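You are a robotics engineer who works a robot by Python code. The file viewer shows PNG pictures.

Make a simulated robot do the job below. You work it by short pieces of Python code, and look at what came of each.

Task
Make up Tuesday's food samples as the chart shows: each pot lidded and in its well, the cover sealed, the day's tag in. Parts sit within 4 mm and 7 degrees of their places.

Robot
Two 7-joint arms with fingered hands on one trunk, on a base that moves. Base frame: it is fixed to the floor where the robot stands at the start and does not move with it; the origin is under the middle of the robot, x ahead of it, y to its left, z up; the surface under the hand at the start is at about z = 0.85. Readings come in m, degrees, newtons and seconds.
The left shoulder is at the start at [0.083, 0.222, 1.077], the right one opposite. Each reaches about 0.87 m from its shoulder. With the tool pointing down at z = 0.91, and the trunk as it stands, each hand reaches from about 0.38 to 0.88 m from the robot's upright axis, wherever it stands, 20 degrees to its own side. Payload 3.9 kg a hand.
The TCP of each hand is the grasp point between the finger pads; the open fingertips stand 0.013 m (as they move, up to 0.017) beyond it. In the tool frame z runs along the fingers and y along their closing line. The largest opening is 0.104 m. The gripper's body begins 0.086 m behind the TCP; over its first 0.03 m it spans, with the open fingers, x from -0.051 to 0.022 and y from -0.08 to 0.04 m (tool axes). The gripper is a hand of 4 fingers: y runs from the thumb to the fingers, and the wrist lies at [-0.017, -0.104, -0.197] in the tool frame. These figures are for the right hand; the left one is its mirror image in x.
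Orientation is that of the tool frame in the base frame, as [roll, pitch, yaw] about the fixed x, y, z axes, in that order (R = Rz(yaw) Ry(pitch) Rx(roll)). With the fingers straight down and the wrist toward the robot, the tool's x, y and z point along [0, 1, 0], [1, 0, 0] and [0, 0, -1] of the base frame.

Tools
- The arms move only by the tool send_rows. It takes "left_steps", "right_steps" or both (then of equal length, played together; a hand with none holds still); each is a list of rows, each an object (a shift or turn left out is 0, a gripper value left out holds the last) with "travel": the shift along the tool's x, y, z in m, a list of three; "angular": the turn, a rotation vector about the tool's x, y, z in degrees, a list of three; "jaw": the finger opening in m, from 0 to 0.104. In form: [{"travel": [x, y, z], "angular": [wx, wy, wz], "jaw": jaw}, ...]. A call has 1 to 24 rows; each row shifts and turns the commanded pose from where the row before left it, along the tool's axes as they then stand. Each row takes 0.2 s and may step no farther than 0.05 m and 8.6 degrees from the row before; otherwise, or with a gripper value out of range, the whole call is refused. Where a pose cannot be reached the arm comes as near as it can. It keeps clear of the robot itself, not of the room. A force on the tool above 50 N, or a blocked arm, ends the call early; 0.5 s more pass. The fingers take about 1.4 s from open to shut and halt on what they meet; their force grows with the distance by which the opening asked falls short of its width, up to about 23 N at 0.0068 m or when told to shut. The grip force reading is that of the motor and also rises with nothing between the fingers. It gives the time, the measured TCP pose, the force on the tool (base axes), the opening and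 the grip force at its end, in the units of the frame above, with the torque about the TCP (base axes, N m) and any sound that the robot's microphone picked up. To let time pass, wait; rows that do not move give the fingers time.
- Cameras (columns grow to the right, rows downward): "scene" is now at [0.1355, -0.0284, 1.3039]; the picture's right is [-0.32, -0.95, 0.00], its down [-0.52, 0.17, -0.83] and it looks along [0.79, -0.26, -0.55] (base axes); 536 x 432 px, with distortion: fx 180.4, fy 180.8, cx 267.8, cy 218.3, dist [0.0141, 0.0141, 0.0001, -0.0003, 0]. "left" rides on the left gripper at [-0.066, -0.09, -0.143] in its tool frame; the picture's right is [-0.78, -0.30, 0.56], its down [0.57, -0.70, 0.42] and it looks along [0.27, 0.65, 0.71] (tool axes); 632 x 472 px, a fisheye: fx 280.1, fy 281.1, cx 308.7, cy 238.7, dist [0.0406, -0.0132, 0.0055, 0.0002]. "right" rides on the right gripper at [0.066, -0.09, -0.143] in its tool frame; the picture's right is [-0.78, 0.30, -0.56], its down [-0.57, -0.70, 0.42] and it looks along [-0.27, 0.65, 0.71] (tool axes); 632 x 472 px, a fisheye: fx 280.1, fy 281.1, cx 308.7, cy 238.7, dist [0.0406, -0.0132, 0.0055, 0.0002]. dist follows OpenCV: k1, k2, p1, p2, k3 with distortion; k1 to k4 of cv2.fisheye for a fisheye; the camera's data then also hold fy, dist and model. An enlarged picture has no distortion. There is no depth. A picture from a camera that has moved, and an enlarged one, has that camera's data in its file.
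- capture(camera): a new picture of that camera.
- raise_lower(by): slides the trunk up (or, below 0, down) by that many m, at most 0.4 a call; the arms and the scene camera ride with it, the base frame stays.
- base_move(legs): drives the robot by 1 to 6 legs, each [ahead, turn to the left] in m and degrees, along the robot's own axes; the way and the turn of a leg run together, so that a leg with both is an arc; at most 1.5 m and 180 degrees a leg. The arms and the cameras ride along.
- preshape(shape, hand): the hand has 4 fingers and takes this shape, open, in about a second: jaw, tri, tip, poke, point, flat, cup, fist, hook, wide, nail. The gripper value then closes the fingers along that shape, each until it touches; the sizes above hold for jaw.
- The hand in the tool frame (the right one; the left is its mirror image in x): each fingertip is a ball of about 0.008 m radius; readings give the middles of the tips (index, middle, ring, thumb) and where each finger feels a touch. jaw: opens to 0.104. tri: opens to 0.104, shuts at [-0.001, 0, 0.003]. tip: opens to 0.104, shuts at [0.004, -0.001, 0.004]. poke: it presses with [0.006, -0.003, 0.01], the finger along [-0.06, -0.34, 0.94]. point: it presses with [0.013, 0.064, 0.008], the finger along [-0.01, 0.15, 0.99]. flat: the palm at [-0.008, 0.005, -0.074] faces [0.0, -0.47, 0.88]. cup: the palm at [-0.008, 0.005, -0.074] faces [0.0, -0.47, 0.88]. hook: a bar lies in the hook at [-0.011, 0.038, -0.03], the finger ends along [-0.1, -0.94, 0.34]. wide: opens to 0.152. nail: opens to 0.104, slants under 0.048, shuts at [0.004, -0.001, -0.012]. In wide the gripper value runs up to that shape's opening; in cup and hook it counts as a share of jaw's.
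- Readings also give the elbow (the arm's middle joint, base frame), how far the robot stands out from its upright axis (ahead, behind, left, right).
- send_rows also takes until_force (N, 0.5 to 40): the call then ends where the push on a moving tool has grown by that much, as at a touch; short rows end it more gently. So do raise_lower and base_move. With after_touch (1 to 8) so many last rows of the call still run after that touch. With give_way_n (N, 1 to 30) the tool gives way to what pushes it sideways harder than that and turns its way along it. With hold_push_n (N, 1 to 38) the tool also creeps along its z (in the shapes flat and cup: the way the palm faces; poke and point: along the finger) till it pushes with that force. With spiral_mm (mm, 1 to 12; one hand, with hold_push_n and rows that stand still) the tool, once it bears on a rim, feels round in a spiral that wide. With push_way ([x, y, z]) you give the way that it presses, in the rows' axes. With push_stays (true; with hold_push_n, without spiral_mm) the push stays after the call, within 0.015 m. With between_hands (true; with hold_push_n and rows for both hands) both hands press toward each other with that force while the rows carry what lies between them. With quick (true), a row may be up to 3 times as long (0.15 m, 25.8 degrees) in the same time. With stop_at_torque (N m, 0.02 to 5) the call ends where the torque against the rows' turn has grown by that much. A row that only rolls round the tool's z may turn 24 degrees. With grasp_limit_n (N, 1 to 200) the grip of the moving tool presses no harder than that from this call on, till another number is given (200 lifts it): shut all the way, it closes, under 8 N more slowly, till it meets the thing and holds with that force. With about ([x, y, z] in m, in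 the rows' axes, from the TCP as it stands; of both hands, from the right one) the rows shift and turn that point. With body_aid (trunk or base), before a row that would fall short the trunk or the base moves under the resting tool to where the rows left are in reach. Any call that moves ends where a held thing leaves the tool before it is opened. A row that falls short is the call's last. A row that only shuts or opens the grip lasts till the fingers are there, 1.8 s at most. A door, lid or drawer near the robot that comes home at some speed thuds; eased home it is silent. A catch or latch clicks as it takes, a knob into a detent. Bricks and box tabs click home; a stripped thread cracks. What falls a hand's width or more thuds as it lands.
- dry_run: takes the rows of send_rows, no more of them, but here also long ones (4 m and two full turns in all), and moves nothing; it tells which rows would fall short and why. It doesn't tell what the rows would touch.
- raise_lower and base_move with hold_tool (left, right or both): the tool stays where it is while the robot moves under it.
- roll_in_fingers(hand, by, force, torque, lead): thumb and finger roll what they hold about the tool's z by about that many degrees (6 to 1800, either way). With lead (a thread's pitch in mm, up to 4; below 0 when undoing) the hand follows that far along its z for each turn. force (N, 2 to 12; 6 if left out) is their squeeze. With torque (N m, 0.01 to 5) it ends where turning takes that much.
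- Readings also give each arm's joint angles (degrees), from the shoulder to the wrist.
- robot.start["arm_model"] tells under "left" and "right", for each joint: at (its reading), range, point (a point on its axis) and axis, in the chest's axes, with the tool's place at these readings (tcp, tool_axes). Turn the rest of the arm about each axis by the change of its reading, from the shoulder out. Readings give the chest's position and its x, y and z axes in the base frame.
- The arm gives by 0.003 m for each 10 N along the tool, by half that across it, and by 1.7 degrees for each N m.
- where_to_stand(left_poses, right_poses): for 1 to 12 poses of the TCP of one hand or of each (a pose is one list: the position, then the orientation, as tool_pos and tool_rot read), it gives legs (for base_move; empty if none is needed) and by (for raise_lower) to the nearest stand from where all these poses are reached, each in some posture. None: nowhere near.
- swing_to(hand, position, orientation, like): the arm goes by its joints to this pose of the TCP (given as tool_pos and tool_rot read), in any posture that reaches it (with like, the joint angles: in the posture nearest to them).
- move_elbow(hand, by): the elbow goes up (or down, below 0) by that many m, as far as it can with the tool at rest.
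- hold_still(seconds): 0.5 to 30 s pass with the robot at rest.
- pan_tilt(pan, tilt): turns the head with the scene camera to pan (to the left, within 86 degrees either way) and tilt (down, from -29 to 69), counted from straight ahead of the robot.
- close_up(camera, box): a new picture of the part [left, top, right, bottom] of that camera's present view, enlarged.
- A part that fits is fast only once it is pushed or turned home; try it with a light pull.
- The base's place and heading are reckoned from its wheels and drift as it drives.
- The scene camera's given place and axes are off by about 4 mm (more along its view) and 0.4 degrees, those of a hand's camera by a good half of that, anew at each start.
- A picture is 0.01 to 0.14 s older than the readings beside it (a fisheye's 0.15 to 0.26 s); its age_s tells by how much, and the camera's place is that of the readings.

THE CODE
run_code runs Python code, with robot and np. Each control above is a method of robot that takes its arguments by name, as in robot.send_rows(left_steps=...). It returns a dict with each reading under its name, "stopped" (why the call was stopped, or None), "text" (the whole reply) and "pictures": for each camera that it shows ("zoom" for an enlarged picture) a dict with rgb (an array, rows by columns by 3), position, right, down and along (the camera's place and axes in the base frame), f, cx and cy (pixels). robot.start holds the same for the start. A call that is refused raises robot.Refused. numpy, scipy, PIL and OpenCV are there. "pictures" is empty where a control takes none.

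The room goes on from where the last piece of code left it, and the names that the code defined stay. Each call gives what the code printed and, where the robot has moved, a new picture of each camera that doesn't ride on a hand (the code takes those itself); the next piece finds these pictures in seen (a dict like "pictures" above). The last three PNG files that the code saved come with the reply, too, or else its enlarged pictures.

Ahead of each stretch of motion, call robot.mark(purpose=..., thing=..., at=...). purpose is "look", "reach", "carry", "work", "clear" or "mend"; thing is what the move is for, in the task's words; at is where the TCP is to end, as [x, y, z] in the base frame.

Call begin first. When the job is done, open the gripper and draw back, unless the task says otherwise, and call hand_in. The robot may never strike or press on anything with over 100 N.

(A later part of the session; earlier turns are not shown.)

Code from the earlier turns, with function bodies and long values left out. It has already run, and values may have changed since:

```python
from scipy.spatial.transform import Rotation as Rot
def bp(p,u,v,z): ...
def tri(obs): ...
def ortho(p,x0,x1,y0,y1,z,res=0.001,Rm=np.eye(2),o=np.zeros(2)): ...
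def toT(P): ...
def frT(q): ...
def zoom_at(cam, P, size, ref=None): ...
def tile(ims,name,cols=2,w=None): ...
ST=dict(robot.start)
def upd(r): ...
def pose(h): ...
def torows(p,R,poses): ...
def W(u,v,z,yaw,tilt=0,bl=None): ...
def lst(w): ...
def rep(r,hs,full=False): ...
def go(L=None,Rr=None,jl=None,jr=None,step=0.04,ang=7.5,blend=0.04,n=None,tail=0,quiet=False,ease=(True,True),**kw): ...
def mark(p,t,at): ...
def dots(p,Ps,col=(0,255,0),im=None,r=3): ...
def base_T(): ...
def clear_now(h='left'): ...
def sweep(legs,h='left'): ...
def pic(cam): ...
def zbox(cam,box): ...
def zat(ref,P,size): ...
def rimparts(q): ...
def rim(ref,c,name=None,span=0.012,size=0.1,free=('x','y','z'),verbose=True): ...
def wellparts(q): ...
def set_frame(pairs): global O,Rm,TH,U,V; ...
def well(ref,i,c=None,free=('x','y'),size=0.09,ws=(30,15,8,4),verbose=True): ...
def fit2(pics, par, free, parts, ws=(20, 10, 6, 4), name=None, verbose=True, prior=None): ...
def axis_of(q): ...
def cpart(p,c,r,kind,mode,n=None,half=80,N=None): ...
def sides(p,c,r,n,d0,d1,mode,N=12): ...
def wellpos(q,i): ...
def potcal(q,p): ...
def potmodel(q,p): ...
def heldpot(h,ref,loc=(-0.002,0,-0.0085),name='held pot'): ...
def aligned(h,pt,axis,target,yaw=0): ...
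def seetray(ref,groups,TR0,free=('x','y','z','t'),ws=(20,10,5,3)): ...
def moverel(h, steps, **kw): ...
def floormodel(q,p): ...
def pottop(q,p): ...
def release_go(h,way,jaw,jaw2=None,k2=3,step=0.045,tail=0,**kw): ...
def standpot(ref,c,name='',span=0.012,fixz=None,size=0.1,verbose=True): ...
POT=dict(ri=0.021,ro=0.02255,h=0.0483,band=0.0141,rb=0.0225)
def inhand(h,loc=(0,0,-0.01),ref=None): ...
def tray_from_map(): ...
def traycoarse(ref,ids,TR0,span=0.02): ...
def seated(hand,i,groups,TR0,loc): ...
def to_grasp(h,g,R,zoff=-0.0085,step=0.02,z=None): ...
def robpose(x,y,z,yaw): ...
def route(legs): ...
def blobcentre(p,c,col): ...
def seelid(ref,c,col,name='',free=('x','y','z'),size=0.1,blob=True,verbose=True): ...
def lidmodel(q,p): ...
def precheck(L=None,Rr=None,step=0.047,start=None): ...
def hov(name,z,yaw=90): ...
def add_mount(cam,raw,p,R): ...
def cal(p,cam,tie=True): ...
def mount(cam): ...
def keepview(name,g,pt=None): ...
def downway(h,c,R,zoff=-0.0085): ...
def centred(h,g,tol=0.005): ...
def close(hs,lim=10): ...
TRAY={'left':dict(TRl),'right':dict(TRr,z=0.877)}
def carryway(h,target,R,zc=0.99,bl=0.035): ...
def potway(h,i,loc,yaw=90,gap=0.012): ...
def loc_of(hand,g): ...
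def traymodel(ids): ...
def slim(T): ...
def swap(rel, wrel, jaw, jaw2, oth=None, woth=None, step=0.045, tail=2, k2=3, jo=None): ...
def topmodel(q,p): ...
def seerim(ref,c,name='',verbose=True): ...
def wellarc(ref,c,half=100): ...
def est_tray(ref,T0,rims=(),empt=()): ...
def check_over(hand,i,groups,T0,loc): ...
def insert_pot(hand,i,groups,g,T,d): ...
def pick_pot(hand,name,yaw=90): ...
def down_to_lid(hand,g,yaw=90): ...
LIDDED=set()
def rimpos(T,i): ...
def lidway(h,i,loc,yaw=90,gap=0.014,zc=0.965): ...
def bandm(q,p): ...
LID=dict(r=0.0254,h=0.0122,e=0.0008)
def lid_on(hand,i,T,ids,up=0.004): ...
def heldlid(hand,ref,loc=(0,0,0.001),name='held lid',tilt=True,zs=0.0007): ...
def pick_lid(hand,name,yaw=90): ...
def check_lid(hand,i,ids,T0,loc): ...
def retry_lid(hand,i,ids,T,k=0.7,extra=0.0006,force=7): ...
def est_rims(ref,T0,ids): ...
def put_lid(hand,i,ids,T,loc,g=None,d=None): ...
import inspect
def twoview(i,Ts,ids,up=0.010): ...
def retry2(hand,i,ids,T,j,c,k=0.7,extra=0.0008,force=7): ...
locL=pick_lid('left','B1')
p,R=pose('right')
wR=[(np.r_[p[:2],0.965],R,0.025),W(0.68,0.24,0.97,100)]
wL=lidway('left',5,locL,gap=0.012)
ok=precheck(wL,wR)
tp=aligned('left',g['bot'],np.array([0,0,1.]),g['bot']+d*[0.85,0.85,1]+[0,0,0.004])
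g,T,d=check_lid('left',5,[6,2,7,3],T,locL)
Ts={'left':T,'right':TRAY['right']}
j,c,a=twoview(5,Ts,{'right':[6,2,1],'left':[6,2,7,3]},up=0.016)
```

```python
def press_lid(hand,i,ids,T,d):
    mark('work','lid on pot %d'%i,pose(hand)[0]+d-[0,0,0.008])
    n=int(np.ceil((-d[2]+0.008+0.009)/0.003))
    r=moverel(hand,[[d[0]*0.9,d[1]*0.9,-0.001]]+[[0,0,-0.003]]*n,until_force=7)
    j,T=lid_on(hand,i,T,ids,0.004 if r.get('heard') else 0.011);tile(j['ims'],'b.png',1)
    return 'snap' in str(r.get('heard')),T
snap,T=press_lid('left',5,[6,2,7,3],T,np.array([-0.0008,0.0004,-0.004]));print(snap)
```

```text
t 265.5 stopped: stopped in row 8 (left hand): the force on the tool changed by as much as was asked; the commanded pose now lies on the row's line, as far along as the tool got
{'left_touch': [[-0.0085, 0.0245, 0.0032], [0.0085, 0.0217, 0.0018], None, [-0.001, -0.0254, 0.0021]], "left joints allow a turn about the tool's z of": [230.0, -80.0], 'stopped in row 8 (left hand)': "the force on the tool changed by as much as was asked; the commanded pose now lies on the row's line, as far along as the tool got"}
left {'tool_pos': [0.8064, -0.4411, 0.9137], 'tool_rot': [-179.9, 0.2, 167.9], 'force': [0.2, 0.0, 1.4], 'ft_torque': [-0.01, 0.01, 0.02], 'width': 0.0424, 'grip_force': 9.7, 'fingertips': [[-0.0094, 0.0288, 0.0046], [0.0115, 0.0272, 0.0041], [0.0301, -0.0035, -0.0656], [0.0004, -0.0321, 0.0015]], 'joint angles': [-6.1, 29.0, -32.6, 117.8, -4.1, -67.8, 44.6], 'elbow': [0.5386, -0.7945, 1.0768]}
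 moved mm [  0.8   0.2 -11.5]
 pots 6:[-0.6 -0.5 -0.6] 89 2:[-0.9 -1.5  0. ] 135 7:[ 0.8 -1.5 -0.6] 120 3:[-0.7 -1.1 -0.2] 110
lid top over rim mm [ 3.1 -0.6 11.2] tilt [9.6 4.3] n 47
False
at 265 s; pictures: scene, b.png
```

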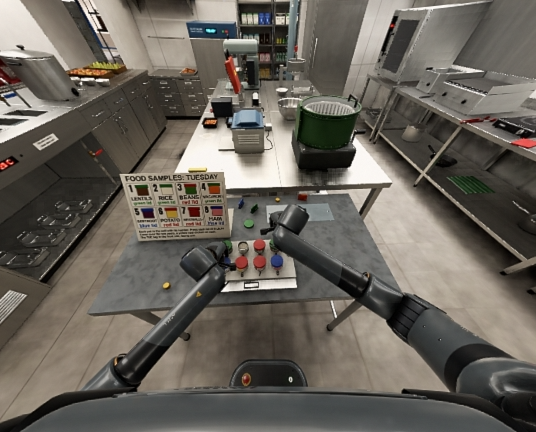

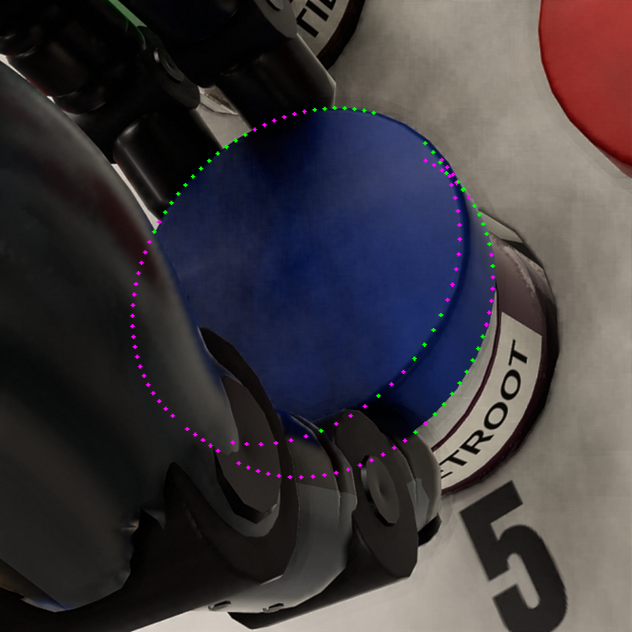

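```python
def twoview(i,Ts,ids,up=0.010,init=None):
    ps=[];
    for h in ('right','left'):
        ref=pic(h);T_=est_rims(ref,Ts[h],ids[h]);Ts[h]=T_;c=rimpos(T_,i);z=zat(ref,c+[0,0,0.002],0.11)
        z=dict(z);z['position']=z['position']+(rimpos(Ts['right'],i)-c if h=='left' else 0);ps.append(z)
    c=rimpos(Ts['right'],i)
    def m(q,p):
        c=np.array([q['x'],q['y'],q['z']]);return [cpart(p,c-[0,0,POT['band']],POT['ro'],'near','out_dark',None,75,40)]
    a=fit2(ps,dict(x=c[0],y=c[1],z=c[2]),['x','y','z'],m,ws=(10,5,3),verbose=False);print('pot edge',np.round((a['c']-c)*1000,1),a['n'])
    best=None
    for a0,b0 in (init or [(0,0)]):
        j=fit2(ps,dict(LID,x=c[0]+a0*0.012,y=c[1]+b0*0.012,z=c[2]+up,a=a0,b=b0),['x','y','z'],lidmodel,ws=(20,10),verbose=False)
        j=fit2(ps,j,['x','y','z','a','b'],lidmodel,ws=(10,6,4,3),verbose=False)
        if best is None or j['n']>best['n']: best=j
    j=best
    mouth=j['c']-j['h']*axis_of(j)
    print('top-rim',np.round((j['c']-c)*1000,1),'mouth-rim',np.round((mouth-c)*1000,1),'tilt',np.round(np.degrees([j['a'],j['b']]),1),j['n'])
    tile(j['ims']+a['ims'],'a.png');return j,c,a
Ts['left']=T
j,c,a=twoview(5,Ts,{'right':[6,2,1],'left':[6,2,3]},up=0.009,init=[(0,0),(0.12,0),(0.17,0.05),(0.12,-0.05)])
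```

```text
pots 6:[-0.1  0.2  0.4] 119 2:[ 0.1 -0.6  1.6] 135 1:[-0.  -0.5  0.7] 103
 pots 6:[ 0.1  0.7 -0.1] 90 2:[-0.2 -0.4  0.5] 135 3:[-0.   0.3  0.2] 110
pot edge [-0.2 -0.1 -0.1] 41
top-rim [2.8 0.9 8.1] mouth-rim [ 0.6  0.4 -3.9] tilt [10.6  2.4] 158
at 265 s; pictures: a.png
```

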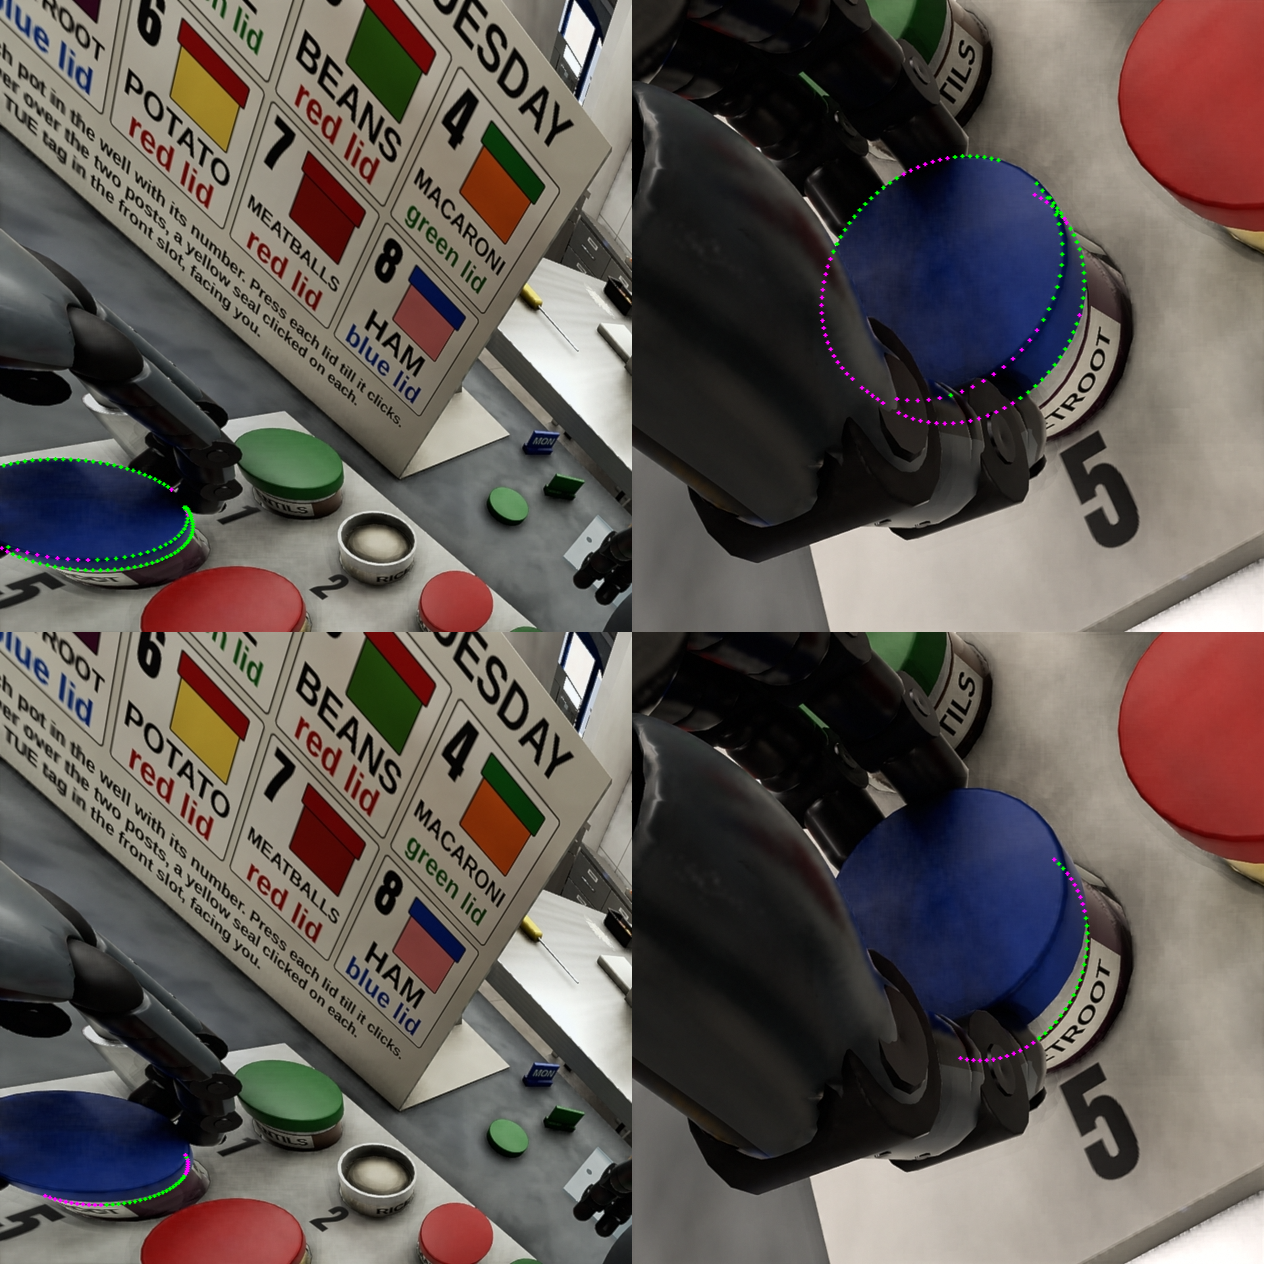

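```python
def retry3(hand,i,ids,T,j,c,k=0.8,extra=0.0008,force=7,lift=0.002):
    mouth=j['c']-j['h']*axis_of(j);t=np.array([j['a'],j['b']])
    sh=(c-mouth)[:2]*0.8-extra*t/max(np.linalg.norm(t),1e-6);print('shift',sh*1000)
    ps=[]
    for f in (0.5,1):
        ax=np.r_[t*k*f,1];ps.append(aligned(hand,mouth,ax/np.linalg.norm(ax),mouth+np.r_[sh,lift]*f))
    tp=ps[-1];n=int(np.ceil((j['c'][2]-c[2]-0.004+0.009+lift)/0.0025))
    ps+=[(tp[0]-[0,0,0.0025*m],tp[1]) for m in range(1,n+1)]
    r=upd(robot.send_rows(**{hand+'_steps':torows(*pose(hand),ps)},until_force=force));rep(r,[hand])
    j,T=lid_on(hand,i,T,ids,0.004 if r.get('heard') else 0.010);tile(j['ims'],'b.png',1)
    return 'snap' in str(r.get('heard')),T
mark('mend','lid on pot 5',pose('left')[0]-[0,0,0.004])
snap,T=retry3('left',5,[6,2,3],Ts['left'],j,a['c']);print(snap)
```

```text
shift [-1.4303 -0.6256]
t 267.6 stopped: stopped in row 8 (left hand): the force on the tool changed by as much as was asked; the commanded pose now lies on the row's line, as far along as the tool got
{'left_touch': [[-0.0094, 0.0236, 0.0042], [0.0085, 0.0222, 0.0025], None, [0.0004, -0.0258, 0.0039]], "left joints allow a turn about the tool's z of": [250.0, -80.0], 'heard': 'snap', 'stopped in row 8 (left hand)': "the force on the tool changed by as much as was asked; the commanded pose now lies on the row's line, as far along as the tool got"}
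left {'tool_pos': [0.8028, -0.4413, 0.9102], 'tool_rot': [176.3, 8.1, 167.9], 'force': [1.1, -0.1, 1.6], 'ft_torque': [-0.01, 0.01, -0.02], 'width': 0.0414, 'grip_force': 10.0, 'fingertips': [[-0.0094, 0.0288, 0.0046], [0.0115, 0.0272, 0.0041], [0.0301, -0.0035, -0.0656], [0.0003, -0.0313, 0.0033]], 'joint angles': [-11.5, 29.8, -29.0, 118.5, -1.3, -56.6, 45.4], 'elbow': [0.5255, -0.8213, 1.0864]}
 pots 6:[-0.   1.2  0.8] 98 2:[-0.4 -0.   1.5] 135 3:[-0.4  0.3  1.5] 114
lid top over rim mm [-0.8 -0.   3.9] tilt [-1.   0.2] n 66
True
at 268 s; pictures: scene, b.png
```

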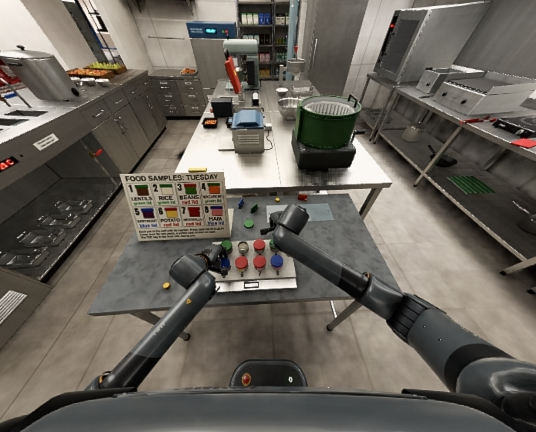

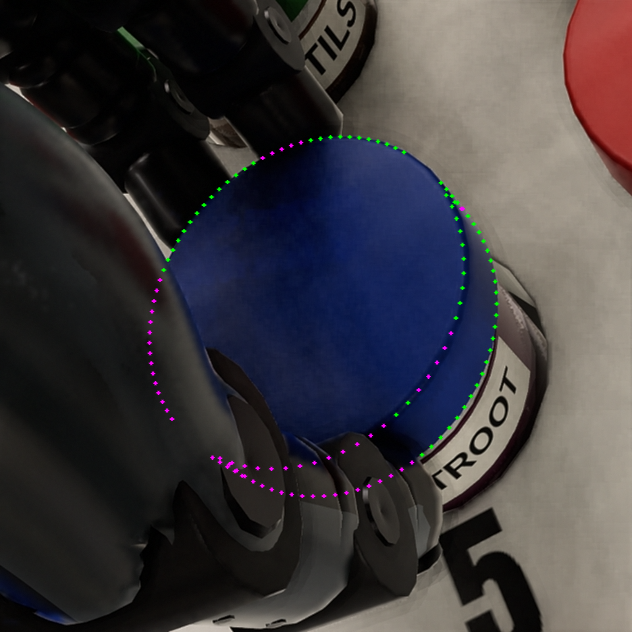

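```python
LIDDED.add(5);TRAY['left']=slim(T)
def P6(u,v,z,yaw,tilt=0):
    p,R=W(u,v,z,yaw,tilt);return [float(x) for x in p]+[float(x) for x in Rot.from_matrix(R).as_euler('xyz',degrees=True)]
Rp=[P6(0.553,0.392,0.863,100),P6(0.536,0.227,0.91,100),P6(0.83,0.455,0.868,90),P6(0.83,0.455,0.97,90),P6(0.572,0.187,0.97,90),P6(0.715,0.55,0.862,100),P6(0.732,0.19,0.94,100),P6(0.86,0.555,0.875,90),P6(0.86,0.555,0.95,90),P6(0.575,0.068,0.885,270)]
Lp=[P6(0.412,0.184,0.95,45),P6(0.412,0.184,0.93,45)]
print(robot.where_to_stand(left_poses=Lp,right_poses=Rp))
print({k:v for k,v in ST.items() if not k.startswith(('left','right')) and k not in('text','arm_model')})
print(base_T())
```

```text
{'stopped': None, 'text': 'legs: [[0.225, 0.0], [0.0, 15.0]]\nby: 0.0', 'legs': [[0.225, 0.0], [0.0, 15.0]], 'by': 0.0, 'pictures': {}}
{'stopped': "stopped in row 8 (left hand): the force on the tool changed by as much as was asked; the commanded pose now lies on the row's line, as far along as the tool got", 't': 267.6, 'trunk travel left (down, up)': [-0.794, 0.146], 'robot x, y, heading': [0.8644, -0.9437, 75.5], 'stands out': [0.651, 0.24, 0.428, 0.389], 'chest position': [0.8598, -0.9445, 1.3405], 'chest axes': [[0.2501, 0.9682, 0.0004], [-0.9682, 0.2501, 0.0004], [0.0003, -0.0005, 1.0]], 'head pan, tilt': [0.0, 47.9], 'pictures': {'scene': {'position': array([ 0.1355, -0.0284,  1.3039]), 'right': array([-0.3163, -0.9487,  0.0001]), 'down': array([-0.5232,  0.1744, -0.8342]), 'along': array([ 0.7913, -0.2639, -0.5515]), 'f': 180.4, 'cx': 267.8, 'cy': 218.3, 'fy': 180.8, 'dist': array([ 0.0141,  0.0141,  0.0001, -0.0003,  0.    ]), 'model': 'radial', 'age_s': 0.132, 'rgb': array([[[233, 227, 223],
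        [162, 158, 153],
        [154, 151, 146],
        ...,
        [182, 173, 159],
        [183, 174, 159],
        [182, 174, 159]],

       [[247, 243, 239],
        [217, 213, 209],
        [113, 109, 105],
        ...,
        [184, 174, 160],
        [185, 176, 161],
        [184, 175, 160]],

       [[237, 235, 229],
        [245, 242, 237],
        [179, 175, 171],
        ...,
        [186, 176, 161],
        [185, 175, 161],
        [185, 176, 160]],

       ...,

       [[ 43,  38,  31],
        [ 44,  39,  32],
        [ 45,  39,  32],
        ...,
        [ 36,  34,  33],
        [ 35,  33,  33],
        [ 35,  34,  33]],

       [[ 47,  40,  33],
        [ 48,  41,  35],
        [ 47,  41,  34],
        ...,
        [ 35,  34,  33],
        [ 36,  34,  33],
        [ 36,  35,  34]],

       [[ 49,  42,  35],
        [ 48,  41,  35],
        [ 47,  41,  35],
        ...,
        [ 35,  35,  34],
        [ 35,  35,  34],
        [ 35,  35,  34]]], shape=(432, 536, 3), dtype=uint8)}, 'right': {'position': array([ 0.4015, -0.1702,  1.183 ]), 'right': array([ 0.2954, -0.7755,  0.558 ]), 'down': array([-0.7015, -0.5726, -0.4244]), 'along': array([ 0.6486, -0.2661, -0.7132]), 'f': 280.1, 'cx': 308.7, 'cy': 238.7, 'fy': 281.1, 'dist': array([ 0.0406, -0.0132,  0.0055,  0.0002]), 'model': 'fisheye', 'age_s': 0.219, 'rgb': array([[[0, 1, 2],
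        [0, 0, 1],
        [1, 0, 0],
        ...,
        [1, 2, 2],
        [1, 1, 0],
        [2, 2, 1]],

       [[0, 1, 1],
        [0, 0, 0],
        [1, 0, 0],
        ...,
        [0, 1, 1],
        [0, 1, 0],
        [1, 1, 0]],

       [[0, 0, 0],
        [0, 0, 0],
        [0, 0, 0],
        ...,
        [0, 1, 1],
        [0, 1, 0],
        [0, 0, 0]],

       ...,

       [[0, 0, 0],
        [0, 0, 0],
        [0, 0, 0],
        ...,
        [1, 0, 0],
        [0, 1, 0],
        [0, 0, 0]],

       [[0, 0, 0],
        [0, 0, 0],
        [0, 0, 0],
        ...,
        [0, 0, 0],
        [1, 1, 1],
        [0, 0, 0]],

       [[0, 0, 0],
        [0, 0, 0],
        [0, 1, 1],
        ...,
        [0, 0, 0],
        [1, 0, 1],
        [0, 0, 1]]], shape=(472, 632, 3), dtype=uint8)}, 'left': {'position': array([0.3862, 0.1779, 1.2125]), 'right': array([-0.296 , -0.7765, -0.5564]), 'down': array([-0.7017,  0.572 , -0.425 ]), 'along': array([ 0.6482,  0.2646, -0.7141]), 'f': 280.1, 'cx': 308.7, 'cy': 238.7, 'fy': 281.1, 'dist': array([ 0.0406, -0.0132,  0.0055,  0.0002]), 'model': 'fisheye', 'age_s': 0.209, 'rgb': array([[[2, 1, 2],
        [1, 1, 1],
        [0, 0, 0],
        ...,
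        [0, 0, 0],
        [0, 0, 0],
        [1, 1, 1]],

       [[1, 1, 1],
        [1, 0, 0],
        [1, 0, 0],
        ...,
        [0, 0, 1],
        [0, 1, 1],
        [0, 0, 0]],

       [[1, 1, 1],
        [1, 0, 0],
        [0, 0, 0],
        ...,
        [1, 1, 1],
        [0, 0, 0],
        [0, 0, 0]],

       ...,

       [[0, 0, 0],
        [0, 0, 0],
        [0, 0, 0],
        ...,
        [0, 0, 0],
        [0, 0, 0],
        [0, 1, 1]],

       [[0, 0, 0],
        [0, 0, 0],
        [0, 0, 0],
        ...,
        [0, 0, 0],
        [0, 0, 1],
        [0, 0, 0]],

       [[0, 0, 0],
        [0, 0, 0],
        [0, 1, 0],
        ...,
        [2, 0, 2],
        [0, 0, 0],
        [1, 0, 0]]], shape=(472, 632, 3), dtype=uint8)}}, 'cut short': 'leg 2', 'stopped in row 6 (left hand)': "the force on the tool changed by as much as was asked; the commanded pose now lies on the row's line, as far along as the tool got", 'stopped in row 7 (left hand)': "the force on the tool changed by as much as was asked; the commanded pose now lies on the row's line, as far along as the tool got", 'stopped in row 8 (left hand)': "the force on the tool changed by as much as was asked; the commanded pose now lies on the row's line, as far along as the tool got", 'stopped in row 7 (right hand)': "the force on the tool changed by as much as was asked; the commanded pose now lies on the row's line, as far along as the tool got", 'stopped in row 9 (right hand)': "the force on the tool changed by as much as was asked; the commanded pose now lies on the row's line, as far along as the tool got", 'stopped in row 4 (left hand)': "the force on the tool changed by as much as was asked; the commanded pose now lies on the row's line, as far along as the tool got", 'heard': 'snap', 'stopped in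 row 3 (left hand)': "the force on the tool changed by as much as was asked; the commanded pose now lies on the row's line, as far along as the tool got", 'stopped in row 6 (right hand)': "the force on the tool changed by as much as was asked; the commanded pose now lies on the row's line, as far along as the tool got", 'stopped in row 8 (right hand)': "the force on the tool changed by as much as was asked; the commanded pose now lies on the row's line, as far along as the tool got"}
[ 0.6276 -0.3339 87.671 ]
at 268 s; pictures: scene
```

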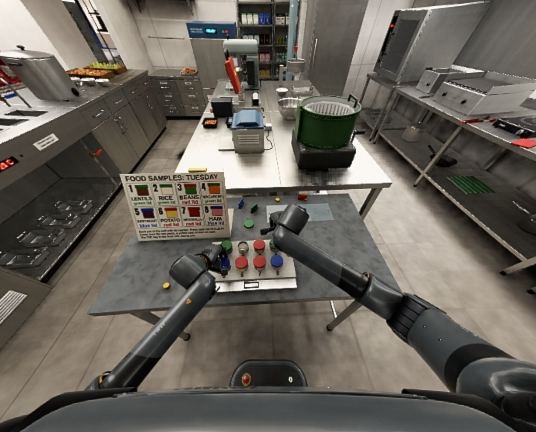

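```python
ST.pop('pictures',None)
hd=np.radians(ST['robot x, y, heading'][2]);FW=np.array([np.cos(hd),np.sin(hd),0])
def emu(h,ws,d,e):
    ps=[(w[0]-d*FW+[0,0,e],w[1]) for w in ws]
    t=robot.dry_run(**{h+'_steps':torows(*pose(h),ps)})['text'];return ' | '.join(x for x in t.split('\n') if 'fingertips' not in x)[:330]
seq=[W(0.553,0.392,0.95,100),W(0.553,0.392,0.86,100),W(0.536,0.227,0.95,100),W(0.536,0.227,0.905,100),W(0.83,0.455,0.95,90),W(0.83,0.455,0.865,90),W(0.572,0.187,0.97,90),W(0.715,0.55,0.92,100),W(0.715,0.55,0.86,100),W(0.732,0.19,0.96,100),W(0.86,0.555,0.93,90),W(0.86,0.555,0.875,90),W(0.75,0.25,1.0,150),W(0.62,0.1,1.0,210),W(0.575,0.068,0.95,270),W(0.575,0.068,0.88,270)]
for d,e in ((0.14,0.0),(0.14,0.06),(0.14,0.10),(0.17,0.0),(0.17,0.05)):
    print(d,e,emu('right',seq,d,e))
    for yaw in (30,60,90): print('    left',yaw,emu('left',[W(0.3,0.1,0.97,yaw),W(0.412,0.184,0.97,yaw),W(0.412,0.184,0.93,yaw)],d,e)[:150])
tile([pic('left'),pic('right')],'a.png')
```

```text
0.14 0.0 right hand would fall short: row 3, 4, 5, 16 (row 3: the arm would meet the other arm; short by 0.079 m and 0.0 degrees; the last pose is in reach with the trunk moved by -0.05 m; with body_aid the robot looks for a place from which the rows are in reach)
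    left 30 every row is in reach
    left 60 every row is in reach
    left 90 every row is in reach
0.14 0.06 every row is in reach
    left 30 every row is in reach
    left 60 every row is in reach
    left 90 left hand would fall short: row 1, 2 (row 1: joint 2, 4, 7 at its end (1 is at the shoulder); short by 0.015 m and 1.0 degrees; another posture of the
0.14 0.1 every row is in reach
    left 30 every row is in reach
    left 60 every row is in reach
    left 90 left hand would fall short: row 1, 2, 3 (row 1: joint 2, 4 at its end (1 is at the shoulder); short by 0.075 m and 2.0 degrees; another posture of the
0.17 0.0 right hand would fall short: row 3, 4, 5, 16 (row 3: the arm would meet the other arm; short by 0.107 m and 0.0 degrees; the last pose is in reach with the trunk moved by -0.05 m; with body_aid the robot looks for a place from which the rows are in reach)
    left 30 every row is in reach
    left 60 left hand would fall short: row 1, 2 (row 1: joint 1, 4 at its end (1 is at the shoulder); short by 0.034 m and 4.0 degrees; another posture of the ar
    left 90 left hand would fall short: row 2 (row 2: joint 3, 4 at its end (1 is at the shoulder); short by 0.06 m and 1.0 degrees; another posture of the arm re
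0.17 0.05 every row is in reach
    left 30 every row is in reach
    left 60 every row is in reach
    left 90 left hand would fall short: row 1, 2, 3 (row 1: joint 2, 4, 7 at its end (1 is at the shoulder); short by 0.034 m and 1.0 degrees; another posture of
at 268 s; pictures: scene, a.png
```

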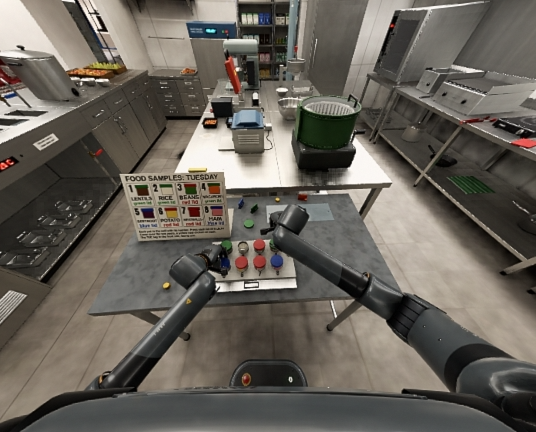

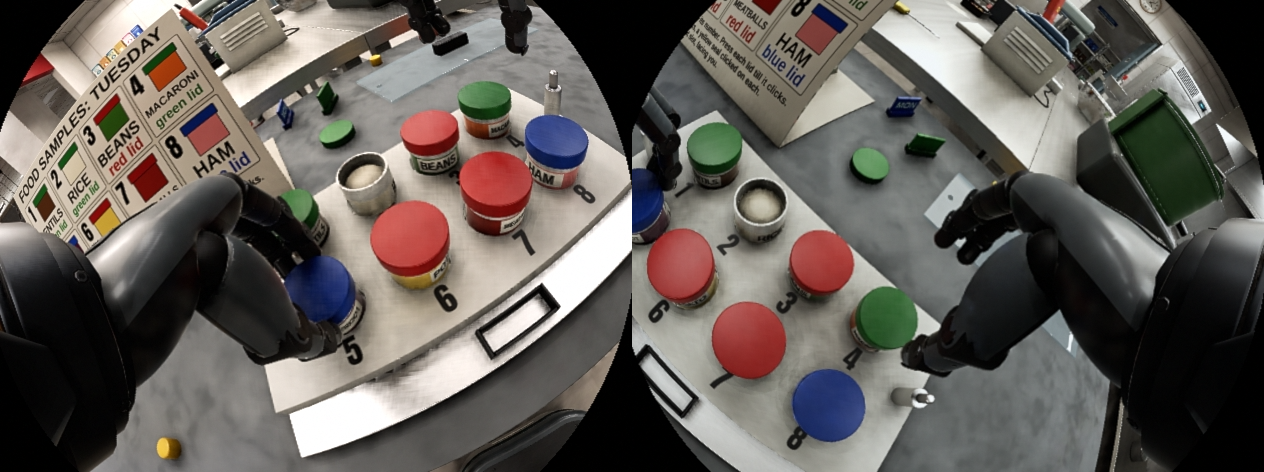

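```python
refL=pic('left');refR=pic('right');refS=pic('scene')
TL=est_rims(refL,TRAY['left'],[6,2,3,7,8,4]);TR=est_rims(refR,TRAY['right'],[6,2,3,7,8,4,1])
print({k:round(TL[k],4) for k in TL if isinstance(TL[k],float)},{k:round(TR[k],4) for k in TR if isinstance(TR[k],float)})
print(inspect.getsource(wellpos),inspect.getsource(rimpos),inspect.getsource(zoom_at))
S0=frT([0.575,0.068,0.858]);PR0=frT([0.732,0.19,0.915])
zs=[zat(refL,S0,0.09),zat(refR,S0,0.08),zat(refL,PR0,0.06),zat(refR,PR0,0.06)]
tile(zs,'a.png')
```

```text
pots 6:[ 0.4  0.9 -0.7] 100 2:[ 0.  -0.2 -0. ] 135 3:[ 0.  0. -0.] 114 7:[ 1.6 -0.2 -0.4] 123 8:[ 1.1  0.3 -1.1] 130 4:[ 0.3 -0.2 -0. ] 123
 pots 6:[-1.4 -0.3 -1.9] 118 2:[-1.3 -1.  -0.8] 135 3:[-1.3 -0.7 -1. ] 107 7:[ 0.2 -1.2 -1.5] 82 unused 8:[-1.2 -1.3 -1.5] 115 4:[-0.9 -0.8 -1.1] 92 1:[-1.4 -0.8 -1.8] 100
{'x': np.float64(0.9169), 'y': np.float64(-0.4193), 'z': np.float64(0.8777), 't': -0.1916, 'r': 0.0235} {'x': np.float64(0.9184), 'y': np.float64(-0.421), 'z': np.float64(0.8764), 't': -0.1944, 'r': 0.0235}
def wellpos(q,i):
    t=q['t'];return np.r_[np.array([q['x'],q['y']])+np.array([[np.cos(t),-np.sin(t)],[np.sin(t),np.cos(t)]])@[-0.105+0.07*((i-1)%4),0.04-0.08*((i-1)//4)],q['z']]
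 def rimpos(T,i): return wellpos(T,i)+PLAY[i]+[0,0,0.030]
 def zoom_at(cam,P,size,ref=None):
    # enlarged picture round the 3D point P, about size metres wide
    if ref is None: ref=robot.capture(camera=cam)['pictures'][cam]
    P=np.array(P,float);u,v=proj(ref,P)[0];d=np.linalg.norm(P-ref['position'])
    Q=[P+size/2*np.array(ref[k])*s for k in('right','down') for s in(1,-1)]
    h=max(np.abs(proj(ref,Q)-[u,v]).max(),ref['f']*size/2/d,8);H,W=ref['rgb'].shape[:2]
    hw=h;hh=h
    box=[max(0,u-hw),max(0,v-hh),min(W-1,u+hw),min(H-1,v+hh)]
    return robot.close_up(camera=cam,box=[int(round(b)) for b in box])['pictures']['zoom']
at 268 s; pictures: a.png
```

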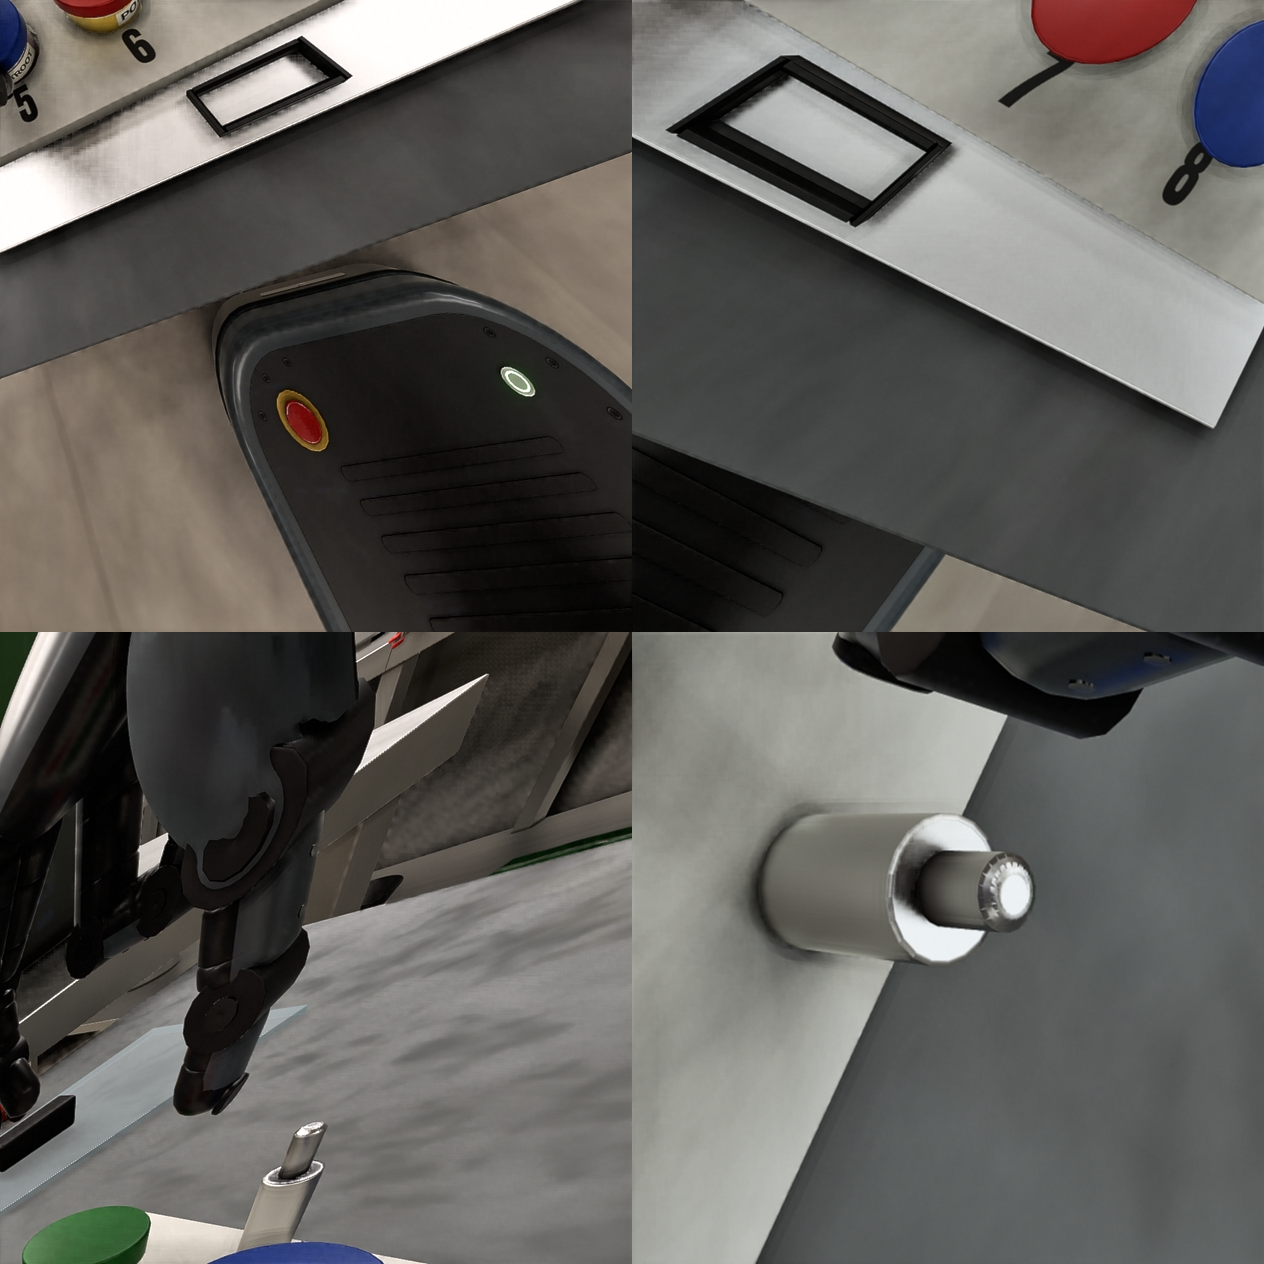

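```python
def shifted(p,T,Tref):
    p=dict(p);p['position']=p['position']+np.array([Tref[k]-T[k] for k in 'xyz']);return p
zSL=zbox('left',[470,275,566,371]);zSR=zbox('right',[0,335,84,425]);zPL=zbox('left',[528,62,584,118]);zPR=zs[3]
zSL=shifted(zSL,TL,TR);zPL=shifted(zPL,TL,TR)
tile([zSL,zSR,zPL,zPR],'a.png')
print([z['rgb'].shape for z in (zSL,zSR,zPL,zPR)])
```

```text
[(632, 632, 3), (632, 632, 3), (632, 632, 3), (632, 632, 3)]
at 268 s; pictures: a.png
```

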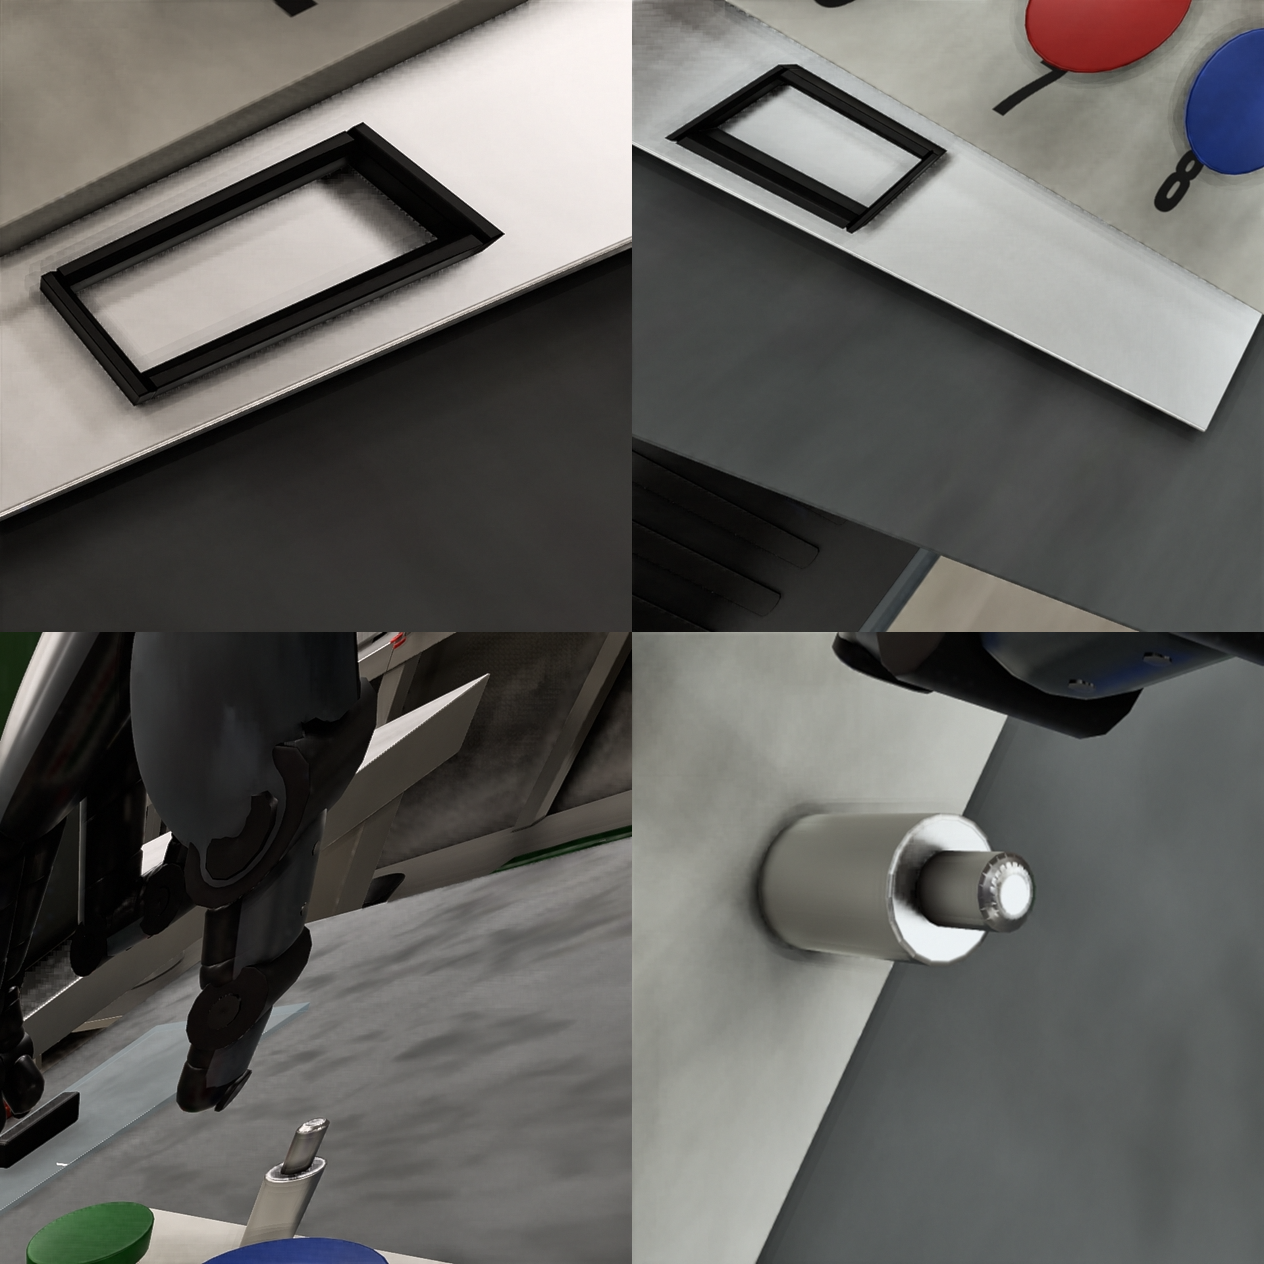

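```python
def toTray(T,P):
    t=T['t'];d=np.array(P)-[T['x'],T['y'],T['z']];return np.array([d[0]*np.cos(t)+d[1]*np.sin(t),-d[0]*np.sin(t)+d[1]*np.cos(t),d[2]])
def frTray(T,q):
    t=T['t'];return np.array([T['x']+q[0]*np.cos(t)-q[1]*np.sin(t),T['y']+q[0]*np.sin(t)+q[1]*np.cos(t),T['z']+q[2]])
for n,a_,b_ in (('FL',(42,273),(163,64)),('FR',(362,123),(315,151)),('NR',(504,234),(218,232)),('NL',(134,405),(35,138))):
    X,e=tri([(zSL,*a_),(zSR,*b_)]);print(n,np.round(toTray(TR,X)*1000,1),e,X)
for n,a_,b_ in (('top',(316,492),(383,265)),('shoulder',(296,538),(308,256))):
    X,e=tri([(zPL,*a_),(zPR,*b_)]);print(n,np.round(toTray(TR,X)*1000,1),e,X)
    dist=(X-zPR['position'])@zPR['along'];print(' mm/px',dist/zPR['f']*1000, 'angle',np.degrees(np.arccos(dist/np.linalg.norm(X-zPR['position']))))
for zz in (0.852,0.853):
    print([np.round(toTray(TR,bp(zSL,*q,zz))*1000,1).tolist() for q in ((77,295),(348,165),(437,240))], np.round(toTray(TR,bp(zSR,571,431,zz))*1000,1))
def orthoTray(p,T,x0,x1,y0,y1,z,res=0.0002):
    t=T['t'];return ortho(p,x0,x1,y0,y1,z,res,np.array([[np.cos(t),-np.sin(t)],[np.sin(t),np.cos(t)]]),np.array([T['x'],T['y']]))
def gam(im,g=0.5): return (255*(im/255.)**g).astype(np.uint8)
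tile([gam(orthoTray(z,TR,-0.05,0.05,-0.15,-0.09,0.862,0.00016)) for z in (zSL,zSR)]+[orthoTray(zPR,TR,0.135,0.185,-0.015,0.015,zz,0.00008) for zz in (0.914,0.931)],'a.png')
```

```text
FL [ -26.9 -102.6  -15.8] [0.0003, 0.0003] [ 0.8722 -0.5164  0.8606]
FR [  30.4 -102.7  -14.8] [0.0002, 0.0002] [ 0.9284 -0.5276  0.8616]
NR [  28.9 -124.8  -11.2] [0.0, 0.0] [ 0.9226 -0.5489  0.8653]
NL [ -29.  -125.6  -14.9] [0.0004, 0.0004] [ 0.8657 -0.5386  0.8615]
top [161.3   1.2  49.8] [0.0002, 0.0002] [ 1.0769 -0.451   0.9263]
 mm/px 0.11718378386367542 angle 32.3861774302291
shoulder [159.9   0.8  34.7] [0.0, 0.0] [ 1.0754 -0.4511  0.9111]
 mm/px 0.12376760842001505 angle 32.38136092975071
[[-23.0, -106.2, -24.4], [27.8, -105.8, -24.4], [27.7, -120.7, -24.4]] [ 177.8 -132.1  -24.4]
[[-23.2, -106.4, -23.4], [27.4, -106.0, -23.4], [27.3, -120.8, -23.4]] [ 177.3 -131.7  -23.4]
at 268 s; pictures: a.png
```

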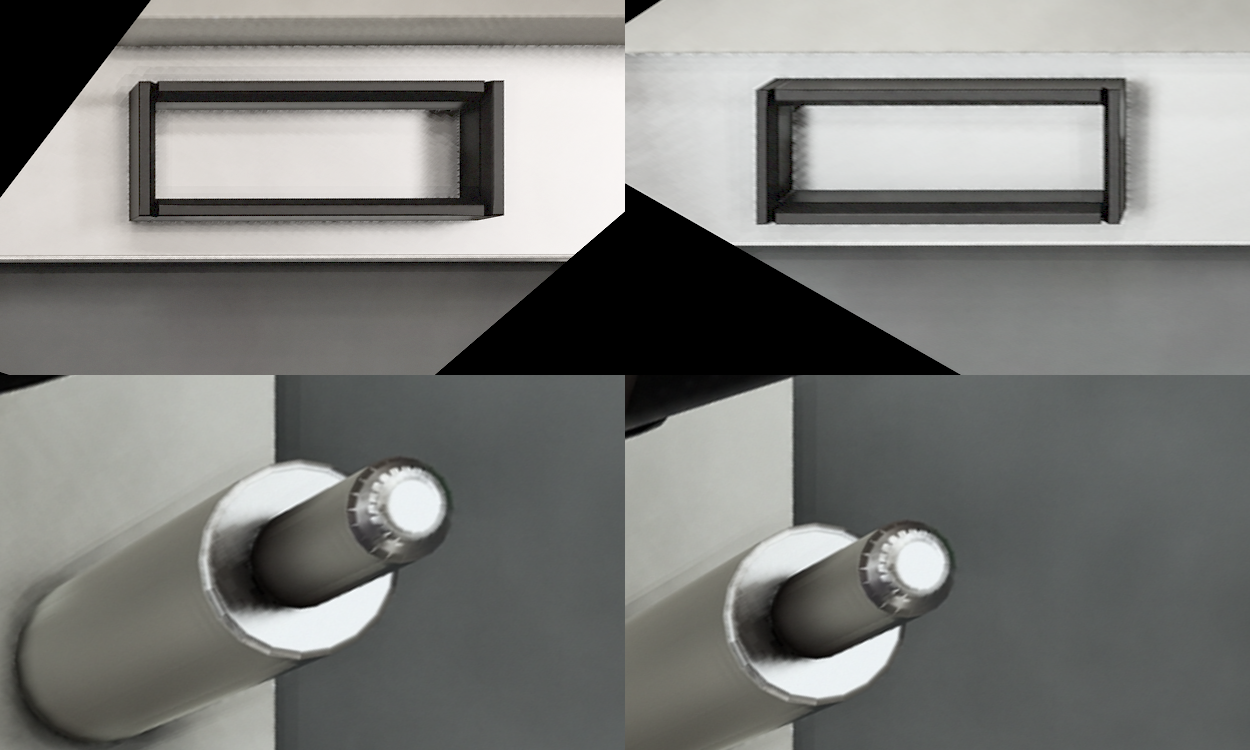

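```python
SLOT=np.array([0.0005,-0.114,-0.0235]);POST={'L':np.array([-0.16,0,0.035]),'R':np.array([0.16,0,0.035])}
z=zbox('left',[150,430,186,466]);tile([z,zat(refS,frT([0.247,0.088,0.86]),0.1)],'a.png')
X=bp(refL,168,448,0.857);print(toT(X))
D_,E_=0.14,0.06
def pre(w): return (w[0]-D_*FW+[0,0,E_],)+tuple(w[1:])
p,R=pose('left')
wL=[(np.r_[p[:2],0.96],R,0.025),pre(W(0.247,0.088,0.905,45))]
wR=[pre(W(0.553,0.392,0.905,100))]
print(toT(wL[-1][0]),toT(wR[-1][0]))
precheck(wL,wR)
print(emu('left',[W(0.3,0.1,0.97,45),W(0.247,0.088,0.905,45),W(0.247,0.088,0.86,45),W(0.247,0.088,0.96,45),W(0.412,0.184,0.97,45),W(0.412,0.184,0.92,45)],D_,E_))
```

```text
[0.2433 0.0878 0.857 ]
[ 0.2413 -0.0519  0.965 ] [0.5473 0.2521 0.965 ]
check: 10 rows; every row is in reach ; arms apart 0.089 chart 0.116
left hand would fall short: row 6 (row 6: joint 1 at its end (1 is at the shoulder); short by 0.017 m and 0.0 degrees; another posture of the arm reaches the last pose; with body_aid the robot looks for a place from which the rows are in reach)
at 268 s; pictures: scene, a.png
```

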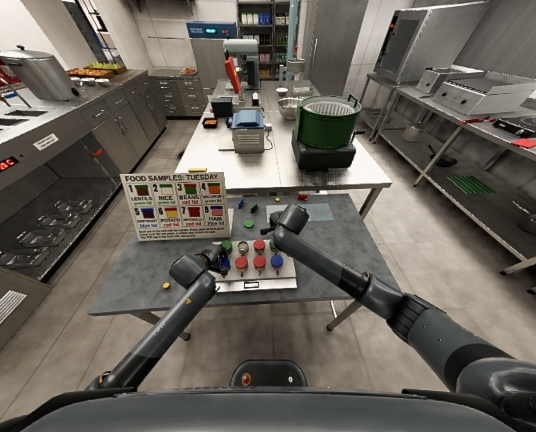

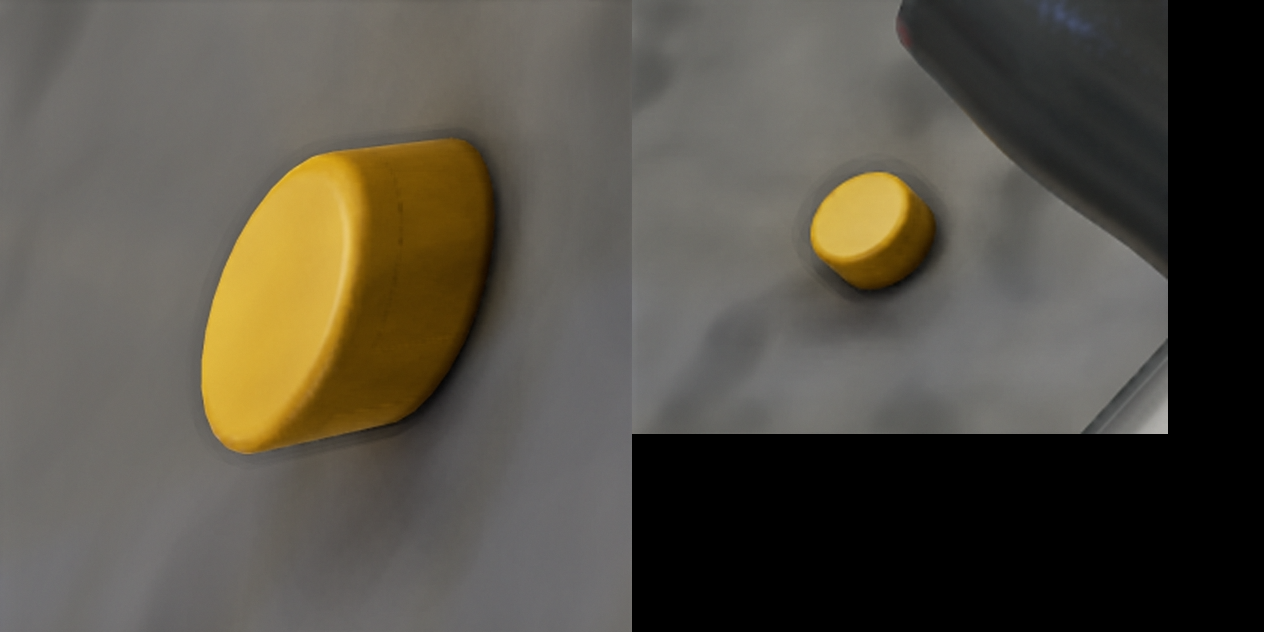

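```python
seq2=[w for k,w in enumerate(seq) if k not in (2,3)]
for d,e in ((0.12,0.06),(0.13,0.05),(0.14,0.04),(0.14,0.06),(0.11,0.08)):
    print(d,e,emu('right',seq2,d,e)[:200])
    for y0,y1 in ((45,45),(30,30),(45,20),(20,20),(30,0)):
        print('    left',y0,y1,emu('left',[W(0.3,0.1,0.97,y0),W(0.247,0.088,0.905,y0),W(0.247,0.088,0.86,y0),W(0.247,0.088,0.96,y0),W(0.412,0.184,0.96,y1),W(0.412,0.184,0.918,y1)],d,e)[:130])
```

```text
0.12 0.06 every row is in reach
    left 45 45 every row is in reach
    left 30 30 every row is in reach
    left 45 20 every row is in reach
    left 20 20 every row is in reach
    left 30 0 every row is in reach
0.13 0.05 every row is in reach
    left 45 45 left hand would fall short: row 1 (row 1: joint 1, 4 at its end (1 is at the shoulder); short by 0.034 m and 6.0 degrees; another 
    left 30 30 every row is in reach
    left 45 20 left hand would fall short: row 1 (row 1: joint 1, 4 at its end (1 is at the shoulder); short by 0.034 m and 6.0 degrees; another 
    left 20 20 every row is in reach
    left 30 0 every row is in reach
0.14 0.04 every row is in reach
    left 45 45 left hand would fall short: row 1 (row 1: joint 1, 4 at its end (1 is at the shoulder); short by 0.04 m and 7.0 degrees; another p
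    left 30 30 every row is in reach
    left 45 20 left hand would fall short: row 1 (row 1: joint 1, 4 at its end (1 is at the shoulder); short by 0.04 m and 7.0 degrees; another p
    left 20 20 every row is in reach
    left 30 0 every row is in reach
0.14 0.06 every row is in reach
    left 45 45 left hand would fall short: row 5, 6 (row 5: joint 4 at its end (1 is at the shoulder); short by 0.005 m and 0.0 degrees; another 
    left 30 30 every row is in reach
    left 45 20 every row is in reach
    left 20 20 every row is in reach
    left 30 0 every row is in reach
0.11 0.08 every row is in reach
    left 45 45 every row is in reach
    left 30 30 every row is in reach
    left 45 20 every row is in reach
    left 20 20 every row is in reach
    left 30 0 every row is in reach
at 268 s; pictures: scene
```

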